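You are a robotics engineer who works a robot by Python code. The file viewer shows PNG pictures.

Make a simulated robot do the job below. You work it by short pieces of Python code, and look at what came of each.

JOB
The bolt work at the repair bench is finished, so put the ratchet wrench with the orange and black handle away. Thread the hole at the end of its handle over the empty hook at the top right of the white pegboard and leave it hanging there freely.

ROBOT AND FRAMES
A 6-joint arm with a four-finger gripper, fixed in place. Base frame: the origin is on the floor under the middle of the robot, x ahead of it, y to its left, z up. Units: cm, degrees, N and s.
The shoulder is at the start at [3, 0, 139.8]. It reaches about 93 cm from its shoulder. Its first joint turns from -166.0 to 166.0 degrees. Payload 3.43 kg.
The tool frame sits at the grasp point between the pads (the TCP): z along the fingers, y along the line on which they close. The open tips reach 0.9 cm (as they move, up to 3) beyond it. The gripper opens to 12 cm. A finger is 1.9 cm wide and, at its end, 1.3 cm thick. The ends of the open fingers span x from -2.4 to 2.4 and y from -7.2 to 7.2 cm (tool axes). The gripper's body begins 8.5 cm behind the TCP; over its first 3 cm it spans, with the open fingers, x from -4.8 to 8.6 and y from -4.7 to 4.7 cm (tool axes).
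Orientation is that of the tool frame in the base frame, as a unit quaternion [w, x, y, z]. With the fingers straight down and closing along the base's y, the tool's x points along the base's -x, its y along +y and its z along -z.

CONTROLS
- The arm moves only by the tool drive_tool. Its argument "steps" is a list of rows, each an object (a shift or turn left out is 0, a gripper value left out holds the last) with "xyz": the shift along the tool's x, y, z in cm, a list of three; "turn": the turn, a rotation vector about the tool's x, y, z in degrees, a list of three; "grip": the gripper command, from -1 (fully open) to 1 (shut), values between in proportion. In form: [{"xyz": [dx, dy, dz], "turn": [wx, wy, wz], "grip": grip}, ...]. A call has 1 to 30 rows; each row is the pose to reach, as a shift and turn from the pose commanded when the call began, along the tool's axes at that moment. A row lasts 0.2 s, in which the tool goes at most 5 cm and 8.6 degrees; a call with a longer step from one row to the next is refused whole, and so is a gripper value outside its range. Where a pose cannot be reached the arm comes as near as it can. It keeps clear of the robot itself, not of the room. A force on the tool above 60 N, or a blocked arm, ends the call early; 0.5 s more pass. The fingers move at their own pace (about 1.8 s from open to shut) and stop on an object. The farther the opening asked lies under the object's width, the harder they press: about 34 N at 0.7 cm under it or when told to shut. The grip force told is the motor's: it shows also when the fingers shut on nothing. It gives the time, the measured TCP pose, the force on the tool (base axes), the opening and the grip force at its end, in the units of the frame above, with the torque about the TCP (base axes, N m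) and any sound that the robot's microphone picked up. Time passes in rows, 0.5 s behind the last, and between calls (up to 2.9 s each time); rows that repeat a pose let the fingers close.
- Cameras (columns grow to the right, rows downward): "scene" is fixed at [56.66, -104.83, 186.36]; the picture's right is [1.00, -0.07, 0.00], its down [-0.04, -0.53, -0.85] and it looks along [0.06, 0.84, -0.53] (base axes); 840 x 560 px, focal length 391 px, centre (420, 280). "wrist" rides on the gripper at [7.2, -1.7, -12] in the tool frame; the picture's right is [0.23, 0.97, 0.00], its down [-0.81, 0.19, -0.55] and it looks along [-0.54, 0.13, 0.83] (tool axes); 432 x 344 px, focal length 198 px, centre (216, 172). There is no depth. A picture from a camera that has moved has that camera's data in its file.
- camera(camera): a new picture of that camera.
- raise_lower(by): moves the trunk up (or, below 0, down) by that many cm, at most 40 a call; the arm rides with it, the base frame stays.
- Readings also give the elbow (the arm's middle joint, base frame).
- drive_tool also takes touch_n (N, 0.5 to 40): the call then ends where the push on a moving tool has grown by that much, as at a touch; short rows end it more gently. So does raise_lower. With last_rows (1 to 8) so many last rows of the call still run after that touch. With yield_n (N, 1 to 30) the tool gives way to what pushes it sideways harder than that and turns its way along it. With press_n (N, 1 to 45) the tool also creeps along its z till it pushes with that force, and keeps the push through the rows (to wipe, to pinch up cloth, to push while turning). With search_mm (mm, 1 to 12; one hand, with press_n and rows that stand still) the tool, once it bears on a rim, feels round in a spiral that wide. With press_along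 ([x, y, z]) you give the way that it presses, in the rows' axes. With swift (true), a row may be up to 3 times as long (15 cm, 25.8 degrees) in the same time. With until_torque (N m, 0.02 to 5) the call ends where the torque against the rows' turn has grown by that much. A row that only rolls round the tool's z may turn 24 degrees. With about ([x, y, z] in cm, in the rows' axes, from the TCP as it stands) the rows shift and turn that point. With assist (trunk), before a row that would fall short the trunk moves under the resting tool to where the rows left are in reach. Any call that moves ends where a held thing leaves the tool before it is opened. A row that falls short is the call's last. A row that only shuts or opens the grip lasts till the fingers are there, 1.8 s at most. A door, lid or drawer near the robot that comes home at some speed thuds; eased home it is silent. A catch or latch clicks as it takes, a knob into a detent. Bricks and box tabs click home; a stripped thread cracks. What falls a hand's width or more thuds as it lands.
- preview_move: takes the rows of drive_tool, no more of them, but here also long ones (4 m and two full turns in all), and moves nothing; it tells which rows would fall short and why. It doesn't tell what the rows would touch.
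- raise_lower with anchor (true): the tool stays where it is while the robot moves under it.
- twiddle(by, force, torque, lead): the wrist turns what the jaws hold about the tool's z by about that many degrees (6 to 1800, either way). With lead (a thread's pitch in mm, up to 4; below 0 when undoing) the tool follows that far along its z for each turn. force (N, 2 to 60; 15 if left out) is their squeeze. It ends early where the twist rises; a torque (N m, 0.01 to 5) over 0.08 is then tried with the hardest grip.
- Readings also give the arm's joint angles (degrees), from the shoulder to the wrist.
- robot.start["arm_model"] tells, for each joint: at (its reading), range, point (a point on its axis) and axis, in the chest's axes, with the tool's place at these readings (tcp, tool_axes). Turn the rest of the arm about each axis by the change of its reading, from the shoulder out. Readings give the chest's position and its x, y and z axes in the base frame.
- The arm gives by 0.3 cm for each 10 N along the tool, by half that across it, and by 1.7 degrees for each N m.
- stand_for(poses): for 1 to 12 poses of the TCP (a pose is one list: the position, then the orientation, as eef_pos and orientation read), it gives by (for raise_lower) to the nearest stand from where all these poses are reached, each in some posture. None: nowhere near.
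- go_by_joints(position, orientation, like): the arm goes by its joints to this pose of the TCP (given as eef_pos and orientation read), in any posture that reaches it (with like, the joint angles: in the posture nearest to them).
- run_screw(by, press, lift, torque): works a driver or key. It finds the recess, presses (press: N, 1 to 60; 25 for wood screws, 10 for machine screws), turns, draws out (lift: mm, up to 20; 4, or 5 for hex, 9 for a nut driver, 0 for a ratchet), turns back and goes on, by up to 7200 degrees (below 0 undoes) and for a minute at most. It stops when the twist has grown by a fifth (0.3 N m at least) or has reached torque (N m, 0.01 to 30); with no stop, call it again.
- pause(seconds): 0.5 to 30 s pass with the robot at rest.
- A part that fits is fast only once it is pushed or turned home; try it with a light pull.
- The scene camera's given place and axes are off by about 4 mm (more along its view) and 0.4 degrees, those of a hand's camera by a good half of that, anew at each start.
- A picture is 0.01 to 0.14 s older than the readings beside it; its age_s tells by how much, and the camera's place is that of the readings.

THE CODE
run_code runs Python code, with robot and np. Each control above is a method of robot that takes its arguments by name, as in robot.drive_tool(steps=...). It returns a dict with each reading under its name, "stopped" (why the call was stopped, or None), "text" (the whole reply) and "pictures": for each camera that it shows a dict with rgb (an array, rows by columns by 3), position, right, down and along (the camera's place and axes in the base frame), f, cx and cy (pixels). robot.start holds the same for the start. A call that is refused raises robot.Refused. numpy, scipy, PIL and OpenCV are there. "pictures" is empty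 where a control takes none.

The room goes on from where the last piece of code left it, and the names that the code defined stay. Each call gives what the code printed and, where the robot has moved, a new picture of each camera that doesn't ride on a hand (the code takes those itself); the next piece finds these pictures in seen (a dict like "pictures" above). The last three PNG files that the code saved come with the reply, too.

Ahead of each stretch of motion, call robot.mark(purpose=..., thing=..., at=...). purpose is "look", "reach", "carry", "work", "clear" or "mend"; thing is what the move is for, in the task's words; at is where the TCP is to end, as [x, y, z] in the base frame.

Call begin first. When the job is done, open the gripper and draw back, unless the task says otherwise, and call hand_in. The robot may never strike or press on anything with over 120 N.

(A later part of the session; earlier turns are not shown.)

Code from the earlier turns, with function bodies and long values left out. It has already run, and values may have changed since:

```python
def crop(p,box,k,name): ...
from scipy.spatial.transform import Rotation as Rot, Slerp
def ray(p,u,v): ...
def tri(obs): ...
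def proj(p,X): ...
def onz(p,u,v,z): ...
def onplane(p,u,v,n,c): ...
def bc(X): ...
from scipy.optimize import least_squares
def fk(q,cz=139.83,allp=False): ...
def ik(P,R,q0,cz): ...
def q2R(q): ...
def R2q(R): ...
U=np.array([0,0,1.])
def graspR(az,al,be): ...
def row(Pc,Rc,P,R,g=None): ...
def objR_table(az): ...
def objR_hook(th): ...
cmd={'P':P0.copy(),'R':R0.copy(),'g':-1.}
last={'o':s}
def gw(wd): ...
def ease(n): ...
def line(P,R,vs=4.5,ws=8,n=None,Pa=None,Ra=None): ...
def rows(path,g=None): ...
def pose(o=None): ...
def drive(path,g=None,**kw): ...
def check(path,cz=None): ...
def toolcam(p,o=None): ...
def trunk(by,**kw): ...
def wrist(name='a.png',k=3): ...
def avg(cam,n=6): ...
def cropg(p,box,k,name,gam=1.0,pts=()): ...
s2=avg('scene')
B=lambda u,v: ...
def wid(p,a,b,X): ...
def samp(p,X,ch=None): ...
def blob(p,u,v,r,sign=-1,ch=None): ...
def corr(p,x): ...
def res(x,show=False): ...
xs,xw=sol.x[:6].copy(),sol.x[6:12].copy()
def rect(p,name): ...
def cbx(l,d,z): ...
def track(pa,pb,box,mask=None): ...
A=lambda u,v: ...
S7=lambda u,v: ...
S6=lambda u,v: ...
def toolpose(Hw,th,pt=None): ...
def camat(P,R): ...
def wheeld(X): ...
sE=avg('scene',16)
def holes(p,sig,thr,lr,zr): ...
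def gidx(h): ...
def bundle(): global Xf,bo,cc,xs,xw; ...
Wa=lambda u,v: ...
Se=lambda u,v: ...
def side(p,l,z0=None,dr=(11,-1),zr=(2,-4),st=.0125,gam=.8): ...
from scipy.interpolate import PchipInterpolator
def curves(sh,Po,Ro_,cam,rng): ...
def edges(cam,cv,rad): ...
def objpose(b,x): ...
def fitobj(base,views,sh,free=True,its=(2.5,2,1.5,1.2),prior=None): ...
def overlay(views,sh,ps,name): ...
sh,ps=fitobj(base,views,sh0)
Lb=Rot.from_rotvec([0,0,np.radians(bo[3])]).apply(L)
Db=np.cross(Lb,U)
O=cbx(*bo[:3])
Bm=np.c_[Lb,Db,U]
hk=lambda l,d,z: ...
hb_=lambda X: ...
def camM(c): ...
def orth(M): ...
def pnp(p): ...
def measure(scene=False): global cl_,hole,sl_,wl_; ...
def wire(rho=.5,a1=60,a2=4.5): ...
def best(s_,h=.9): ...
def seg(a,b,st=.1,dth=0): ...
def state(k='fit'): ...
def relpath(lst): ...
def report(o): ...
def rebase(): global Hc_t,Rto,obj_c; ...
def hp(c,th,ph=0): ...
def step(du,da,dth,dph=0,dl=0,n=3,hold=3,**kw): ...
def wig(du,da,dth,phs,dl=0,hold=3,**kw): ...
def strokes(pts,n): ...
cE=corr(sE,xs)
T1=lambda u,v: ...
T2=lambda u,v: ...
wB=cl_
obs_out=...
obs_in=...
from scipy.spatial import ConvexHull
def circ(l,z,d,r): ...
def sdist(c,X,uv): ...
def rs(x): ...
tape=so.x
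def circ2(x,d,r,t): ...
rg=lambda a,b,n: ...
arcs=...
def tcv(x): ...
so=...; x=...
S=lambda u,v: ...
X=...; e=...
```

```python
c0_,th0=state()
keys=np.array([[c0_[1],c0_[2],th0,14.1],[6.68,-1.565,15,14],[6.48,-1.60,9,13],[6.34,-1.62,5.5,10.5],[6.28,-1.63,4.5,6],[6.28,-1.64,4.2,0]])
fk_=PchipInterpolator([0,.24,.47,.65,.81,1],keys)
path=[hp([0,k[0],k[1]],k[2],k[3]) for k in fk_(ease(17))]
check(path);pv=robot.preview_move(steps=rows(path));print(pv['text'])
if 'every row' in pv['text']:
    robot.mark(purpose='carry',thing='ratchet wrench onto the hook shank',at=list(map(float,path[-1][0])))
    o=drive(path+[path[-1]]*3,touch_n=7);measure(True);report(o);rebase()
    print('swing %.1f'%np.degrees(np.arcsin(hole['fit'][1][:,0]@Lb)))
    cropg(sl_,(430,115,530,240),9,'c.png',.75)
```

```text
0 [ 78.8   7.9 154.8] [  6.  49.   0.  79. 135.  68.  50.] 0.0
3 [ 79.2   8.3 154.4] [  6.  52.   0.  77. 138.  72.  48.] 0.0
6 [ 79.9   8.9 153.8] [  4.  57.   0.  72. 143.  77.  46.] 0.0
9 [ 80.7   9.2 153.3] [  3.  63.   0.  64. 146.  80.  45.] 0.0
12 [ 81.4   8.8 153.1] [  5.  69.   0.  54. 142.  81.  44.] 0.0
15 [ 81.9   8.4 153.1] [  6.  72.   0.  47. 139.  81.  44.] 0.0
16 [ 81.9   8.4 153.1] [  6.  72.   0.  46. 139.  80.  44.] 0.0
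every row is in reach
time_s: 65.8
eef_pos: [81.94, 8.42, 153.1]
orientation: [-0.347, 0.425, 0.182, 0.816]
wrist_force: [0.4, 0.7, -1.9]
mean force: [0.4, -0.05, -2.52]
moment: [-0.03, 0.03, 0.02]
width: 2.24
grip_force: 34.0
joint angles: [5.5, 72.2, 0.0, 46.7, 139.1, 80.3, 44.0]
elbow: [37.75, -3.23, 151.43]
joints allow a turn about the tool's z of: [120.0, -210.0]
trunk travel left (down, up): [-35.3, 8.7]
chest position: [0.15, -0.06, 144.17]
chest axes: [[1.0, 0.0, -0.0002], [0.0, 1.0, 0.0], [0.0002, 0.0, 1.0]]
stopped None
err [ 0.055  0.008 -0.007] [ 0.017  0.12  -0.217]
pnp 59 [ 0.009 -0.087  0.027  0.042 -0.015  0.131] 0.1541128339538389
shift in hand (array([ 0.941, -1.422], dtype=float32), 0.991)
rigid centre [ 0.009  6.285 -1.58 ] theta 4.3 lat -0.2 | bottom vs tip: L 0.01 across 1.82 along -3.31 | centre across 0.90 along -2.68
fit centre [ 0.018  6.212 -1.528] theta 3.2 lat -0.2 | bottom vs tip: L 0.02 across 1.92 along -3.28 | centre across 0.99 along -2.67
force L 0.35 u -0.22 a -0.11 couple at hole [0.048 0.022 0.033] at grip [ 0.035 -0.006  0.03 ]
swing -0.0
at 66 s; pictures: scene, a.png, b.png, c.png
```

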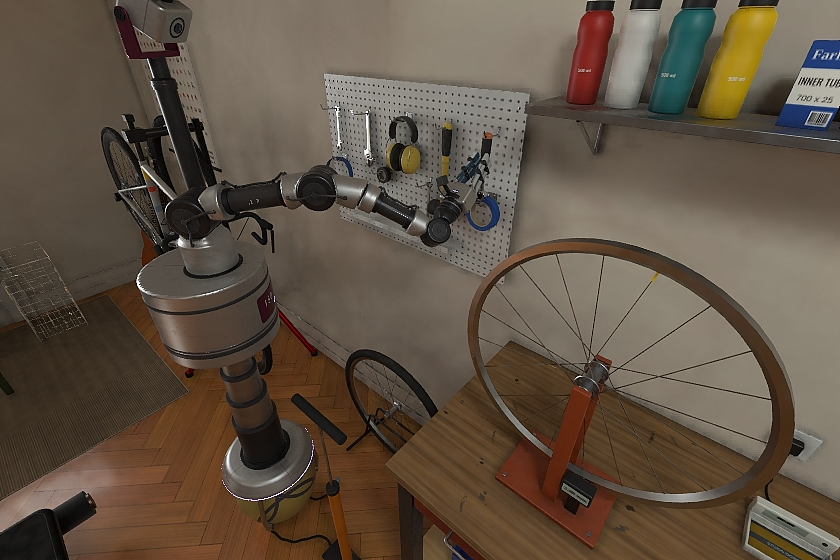

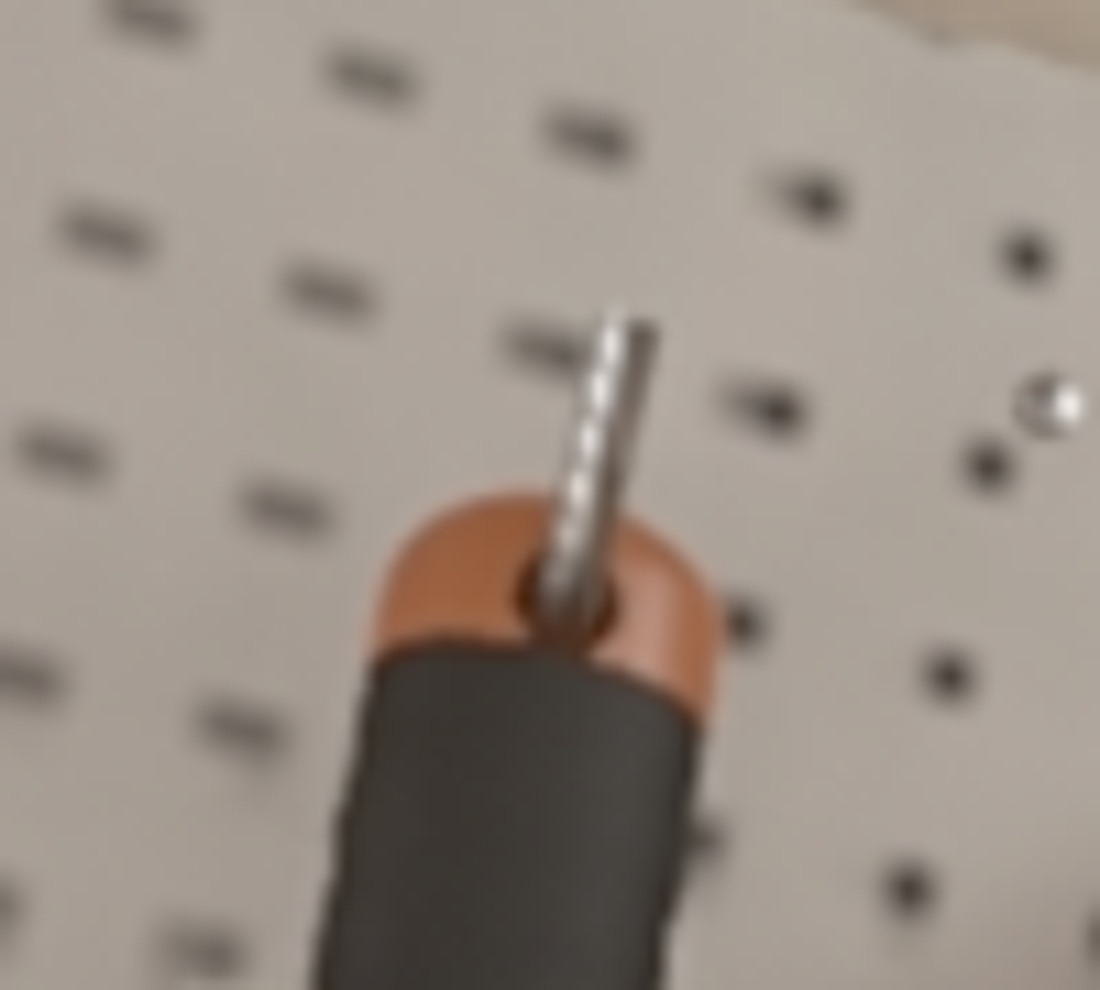

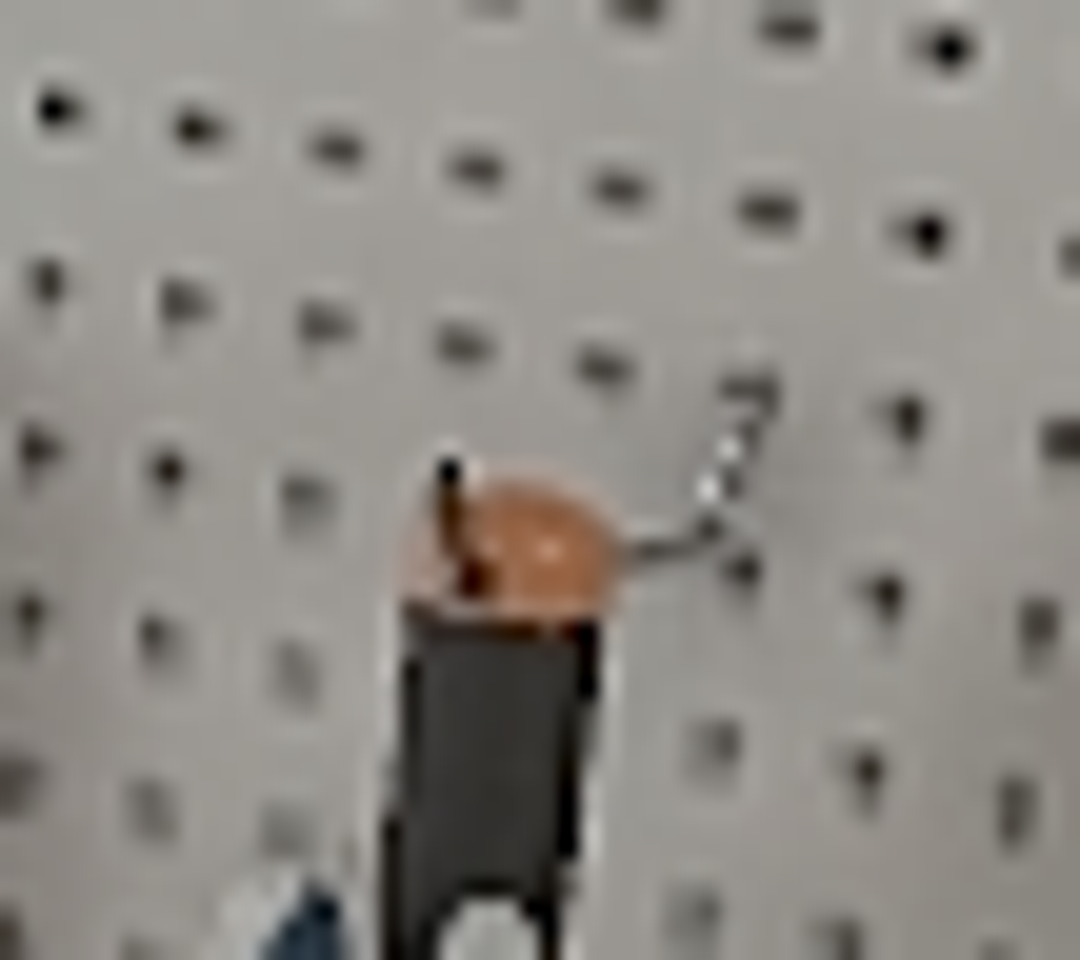

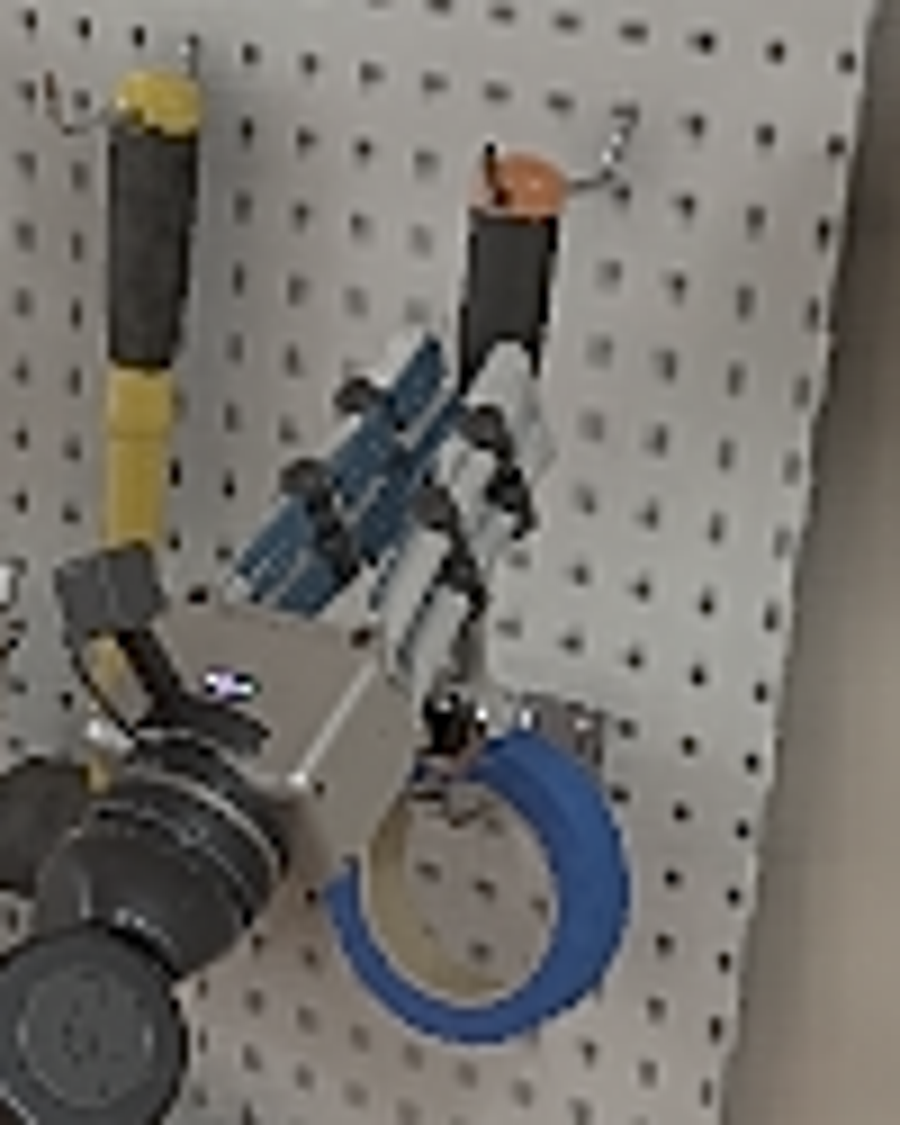

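```python
Pa=cmd['P'].copy();Rr=cmd['R'].copy()
path=[(Pa-U*h+Db*h*.15,Rr) for h in (.1,.18,.25,.3,.3,.3,.3)]
o=drive(path,touch_n=5);measure(True);report(o)
```

```text
time_s: 67.4
eef_pos: [82.0, 8.47, 152.83]
orientation: [-0.347, 0.425, 0.182, 0.816]
wrist_force: [0.8, -0.3, -1.2]
mean force: [0.24, -0.13, -0.79]
moment: [0.0, 0.06, -0.02]
width: 2.24
grip_force: 33.8
joint angles: [5.5, 72.5, 0.0, 46.6, 139.3, 80.5, 43.9]
elbow: [37.69, -3.39, 151.3]
joints allow a turn about the tool's z of: [120.0, -210.0]
trunk travel left (down, up): [-35.3, 8.7]
chest position: [0.15, -0.05, 144.17]
chest axes: [[1.0, 0.0, -0.0001], [0.0, 1.0, 0.0], [0.0001, 0.0, 1.0]]
stopped None
err [0.147 0.09  0.023] [ 0.017  0.12  -0.217]
pnp 59 [-0.099 -0.116  0.021 -0.006 -0.108  0.148] 0.15610266155266928
shift in hand (array([ 0.944, -1.398], dtype=float32), 0.992)
rigid centre [ 0.011  6.254 -1.719] theta 3.2 lat -0.2 | bottom vs tip: L 0.01 across 1.79 along -3.43 | centre across 0.85 along -2.81
fit centre [ 0.018  6.299 -1.746] theta 3.7 lat -1.2 | bottom vs tip: L 0.04 across 1.73 along -3.44 | centre across 0.80 along -2.81
force L 0.30 u 0.06 a 1.61 couple at hole [-0.03  -0.023 -0.01 ] at grip [-0.02  -0.045 -0.012]
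at 67 s; pictures: scene, a.png, b.png
```

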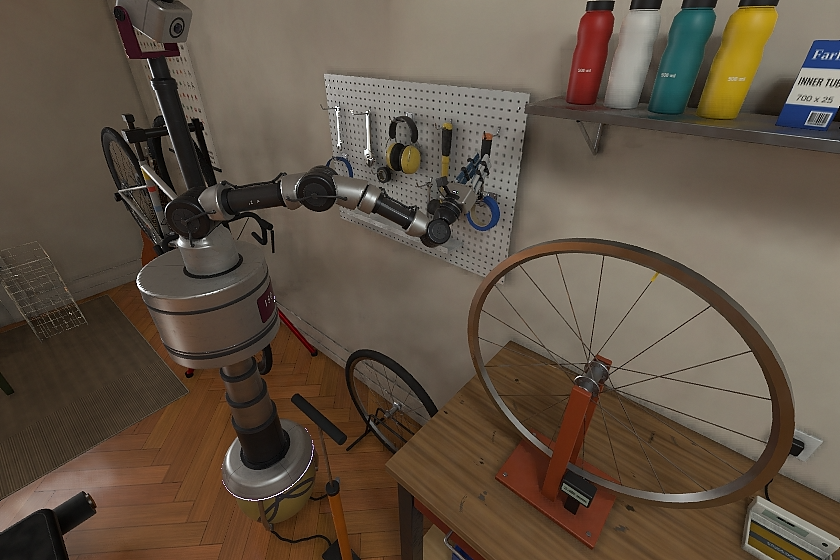

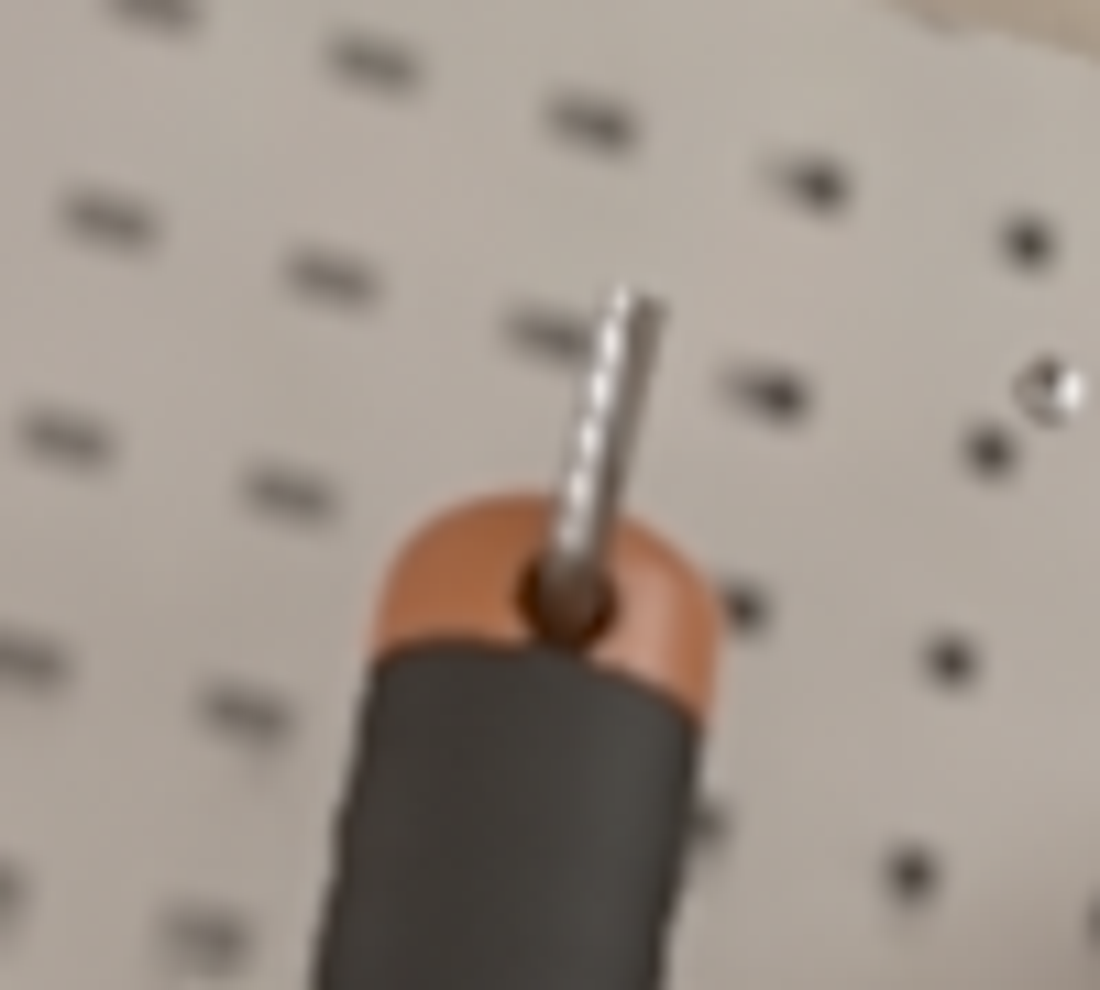

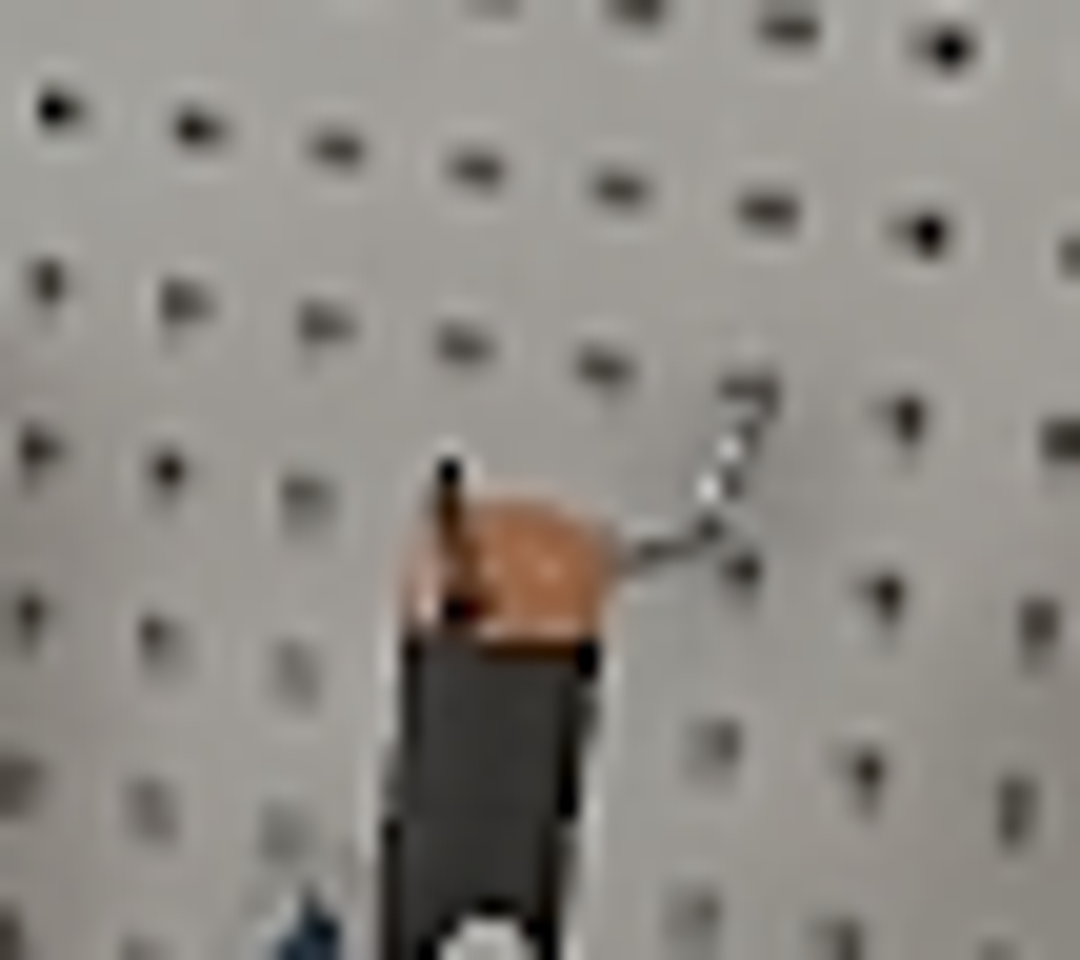

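```python
hung0=hole['fit']
Pa=cmd['P'].copy();Pe=Pa+Db*17-U*1.5
robot.mark(purpose='clear',thing='ratchet wrench',at=list(map(float,Pe)))
path=line(Pe,Rr,vs=2.5)
st=rows([(Pa,Rr)],gw(4.8))+rows(path,-1)
o=robot.drive_tool(steps=st);last['o']=o;cmd['P']=Pe;print(o['text'])
wz=avg('wrist',8);sz=avg('scene',8);cz_=pnp(wz)
cropg(cz_,(130,70,310,270),5,'a.png',.75);cropg(sz,(430,115,530,240),9,'b.png',.75)
v=[(0,cz_,(-6,-6,1,0),None),(0,corr(sz,xs),(-6,-6,1,0),None)]
_,pp=fitobj([hung0],v,sh,free=False);p_,r_=pp[0]
print(hb_(p_),'axis',Bm.T@r_[:,0],'head back',hb_(p_+r_@[-18.2,0,-.83]))
```

```text
time_s: 70.6
eef_pos: [69.86, -3.72, 151.34]
orientation: [-0.348, 0.426, 0.182, 0.815]
wrist_force: [-0.3, 0.0, 0.1]
moment: [0.01, 0.0, 0.02]
width: 12.02
grip_force: 0.1
joint angles: [19.2, 58.1, 0.0, 81.7, 130.2, 102.5, 36.9]
elbow: [33.1, -10.44, 159.93]
joints allow a turn about the tool's z of: [130.0, -210.0]
trunk travel left (down, up): [-35.3, 8.7]
chest position: [0.12, -0.06, 144.17]
chest axes: [[1.0, 0.0, 0.0001], [0.0, 1.0, 0.0], [-0.0001, 0.0, 1.0]]
pnp 74 [ 0.025 -0.019  0.044 -0.085 -0.001  0.128] 0.09336766950147535
rms 0.2112911769206038 shape [ 0.781 -6.792 -0.369  1.209  0.393  1.141  1.35   1.448  1.437  1.445
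  0.246  2.81 ] 
 [[-0.024  0.014 -0.098 15.617  0.108 -0.026]] 
sd [[0.012 0.02  0.035 3.897 0.561 0.37 ]]
[ 0.006  6.203 -1.777] axis [ 0.005 -0.067  0.998] head back [ -0.285   6.619 -19.988]
at 71 s; pictures: scene, a.png, b.png
```

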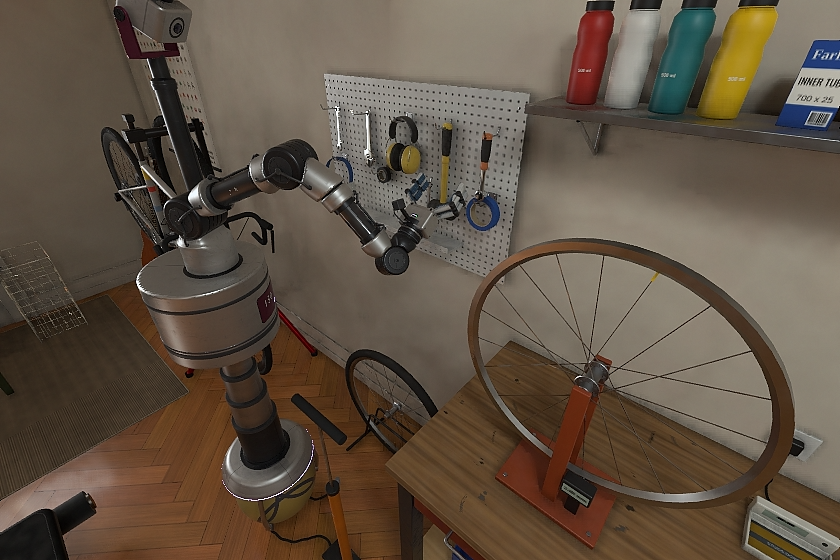

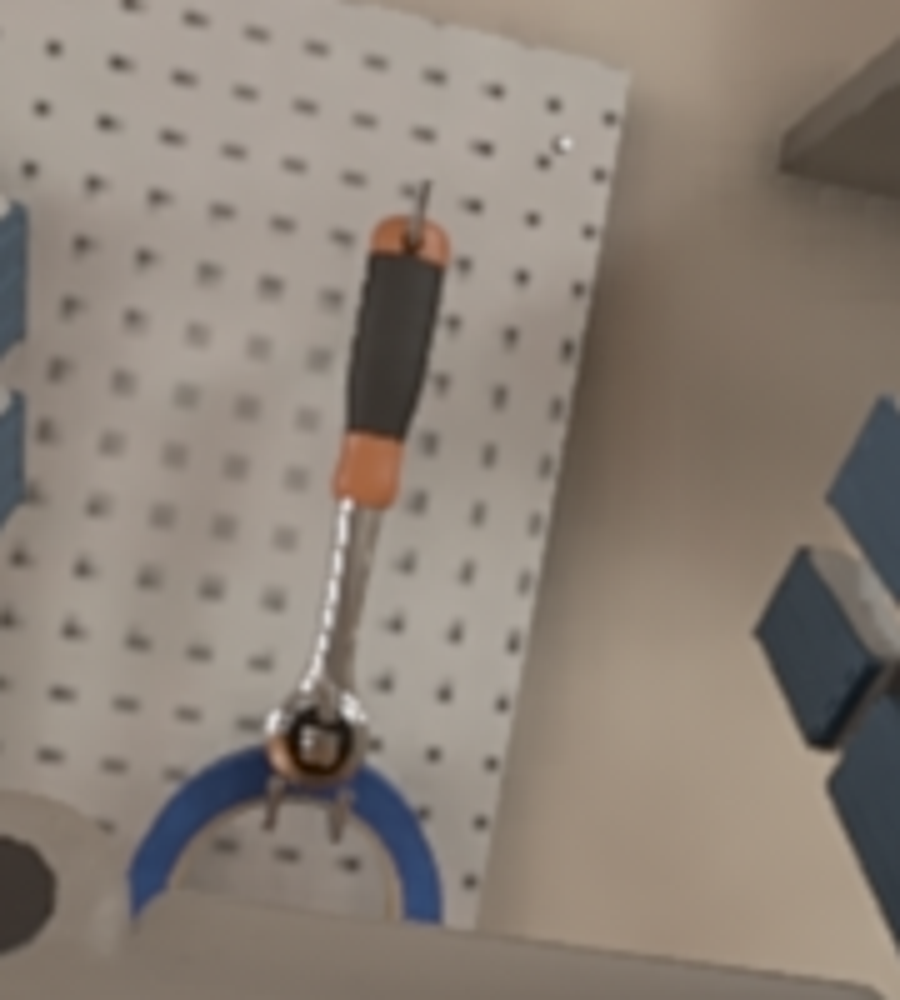

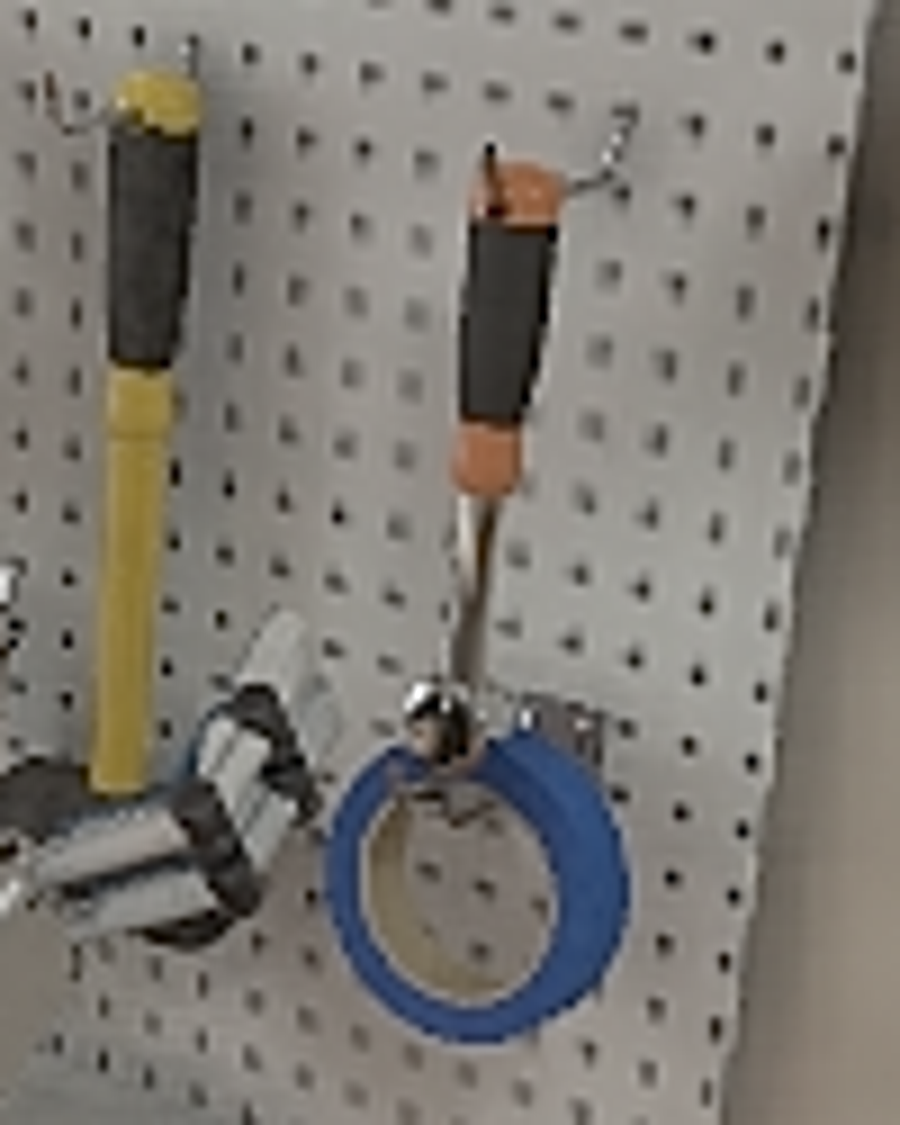

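```python
X,e=tri([(cz_,130+317/5,70+741/5),(corr(sz,xs),430+441/9,115+728/9)]);print('disc',hb_(X),e)
X,e=tri([(cz_,130+267/5,70+826/5),(corr(sz,xs),430+393/9,115+773/9)]);print('tape hook tip',hb_(X),e)
o=robot.pause(seconds=3);last['o']=o
wy=avg('wrist',8);sy=avg('scene',8)
print('head',track(wz,wy,(180,200,208,230)),'handle',track(wz,wy,(198,110,222,170)),'board',track(wz,wy,(150,110,190,190)))
print('scene head',track(sz,sy,(473,189,486,202)),'handle',track(sz,sy,(478,131,495,172)),'tape since start',track(sE,sy,(470,208,502,234)))
cropg(wy,(168,195,222,245),18,'a.png',.75);cropg(sy,(464,180,500,212),26,'b.png',.75)
```

```text
disc [ -0.099   8.002 -18.796] [0.02, 0.02]
tape hook tip [ -1.301   8.912 -20.997] [0.53, 0.53]
head (array([ 0.007, -0.091], dtype=float32), 0.994) handle (array([0.149, 0.05 ], dtype=float32), 0.999) board (array([0.201, 0.061], dtype=float32), 0.999)
scene head (array([-0.,  0.], dtype=float32), 1.0) handle (array([-0.004, -0.001], dtype=float32), 1.0) tape since start (array([ 0.02 , -0.014], dtype=float32), 0.998)
at 74 s; pictures: scene, a.png, b.png
```

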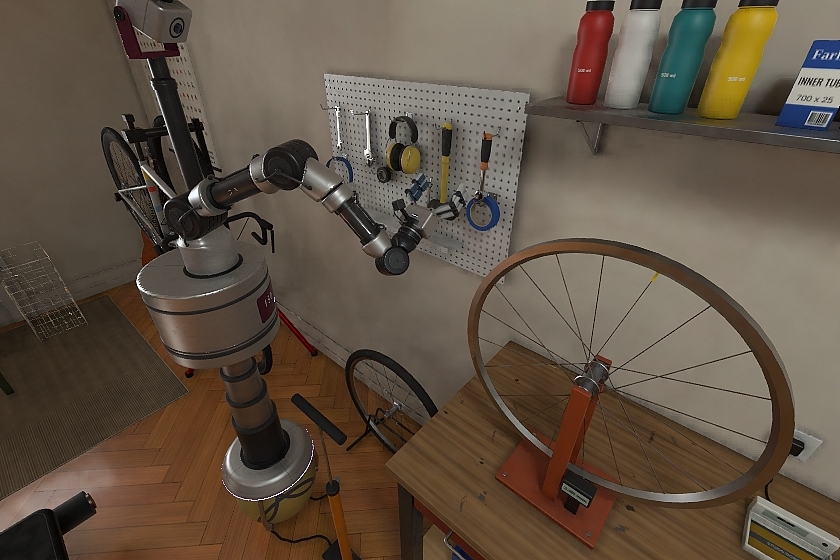

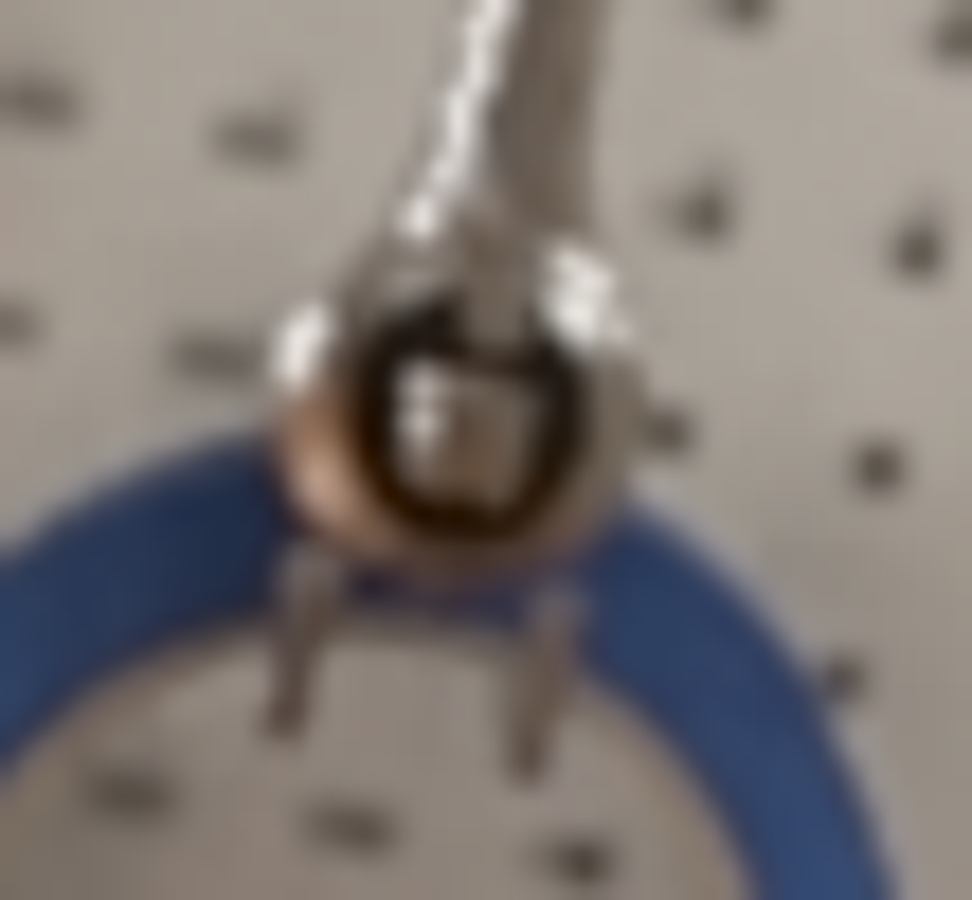

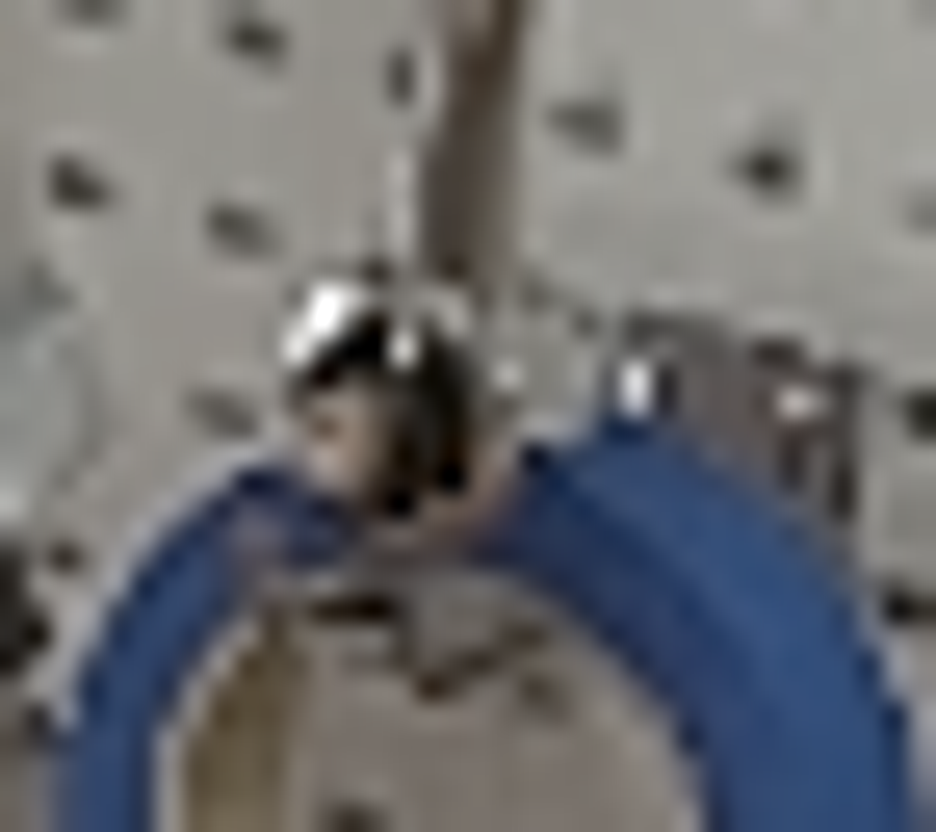

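Request:
hand_in()

```text
Handed in.
```

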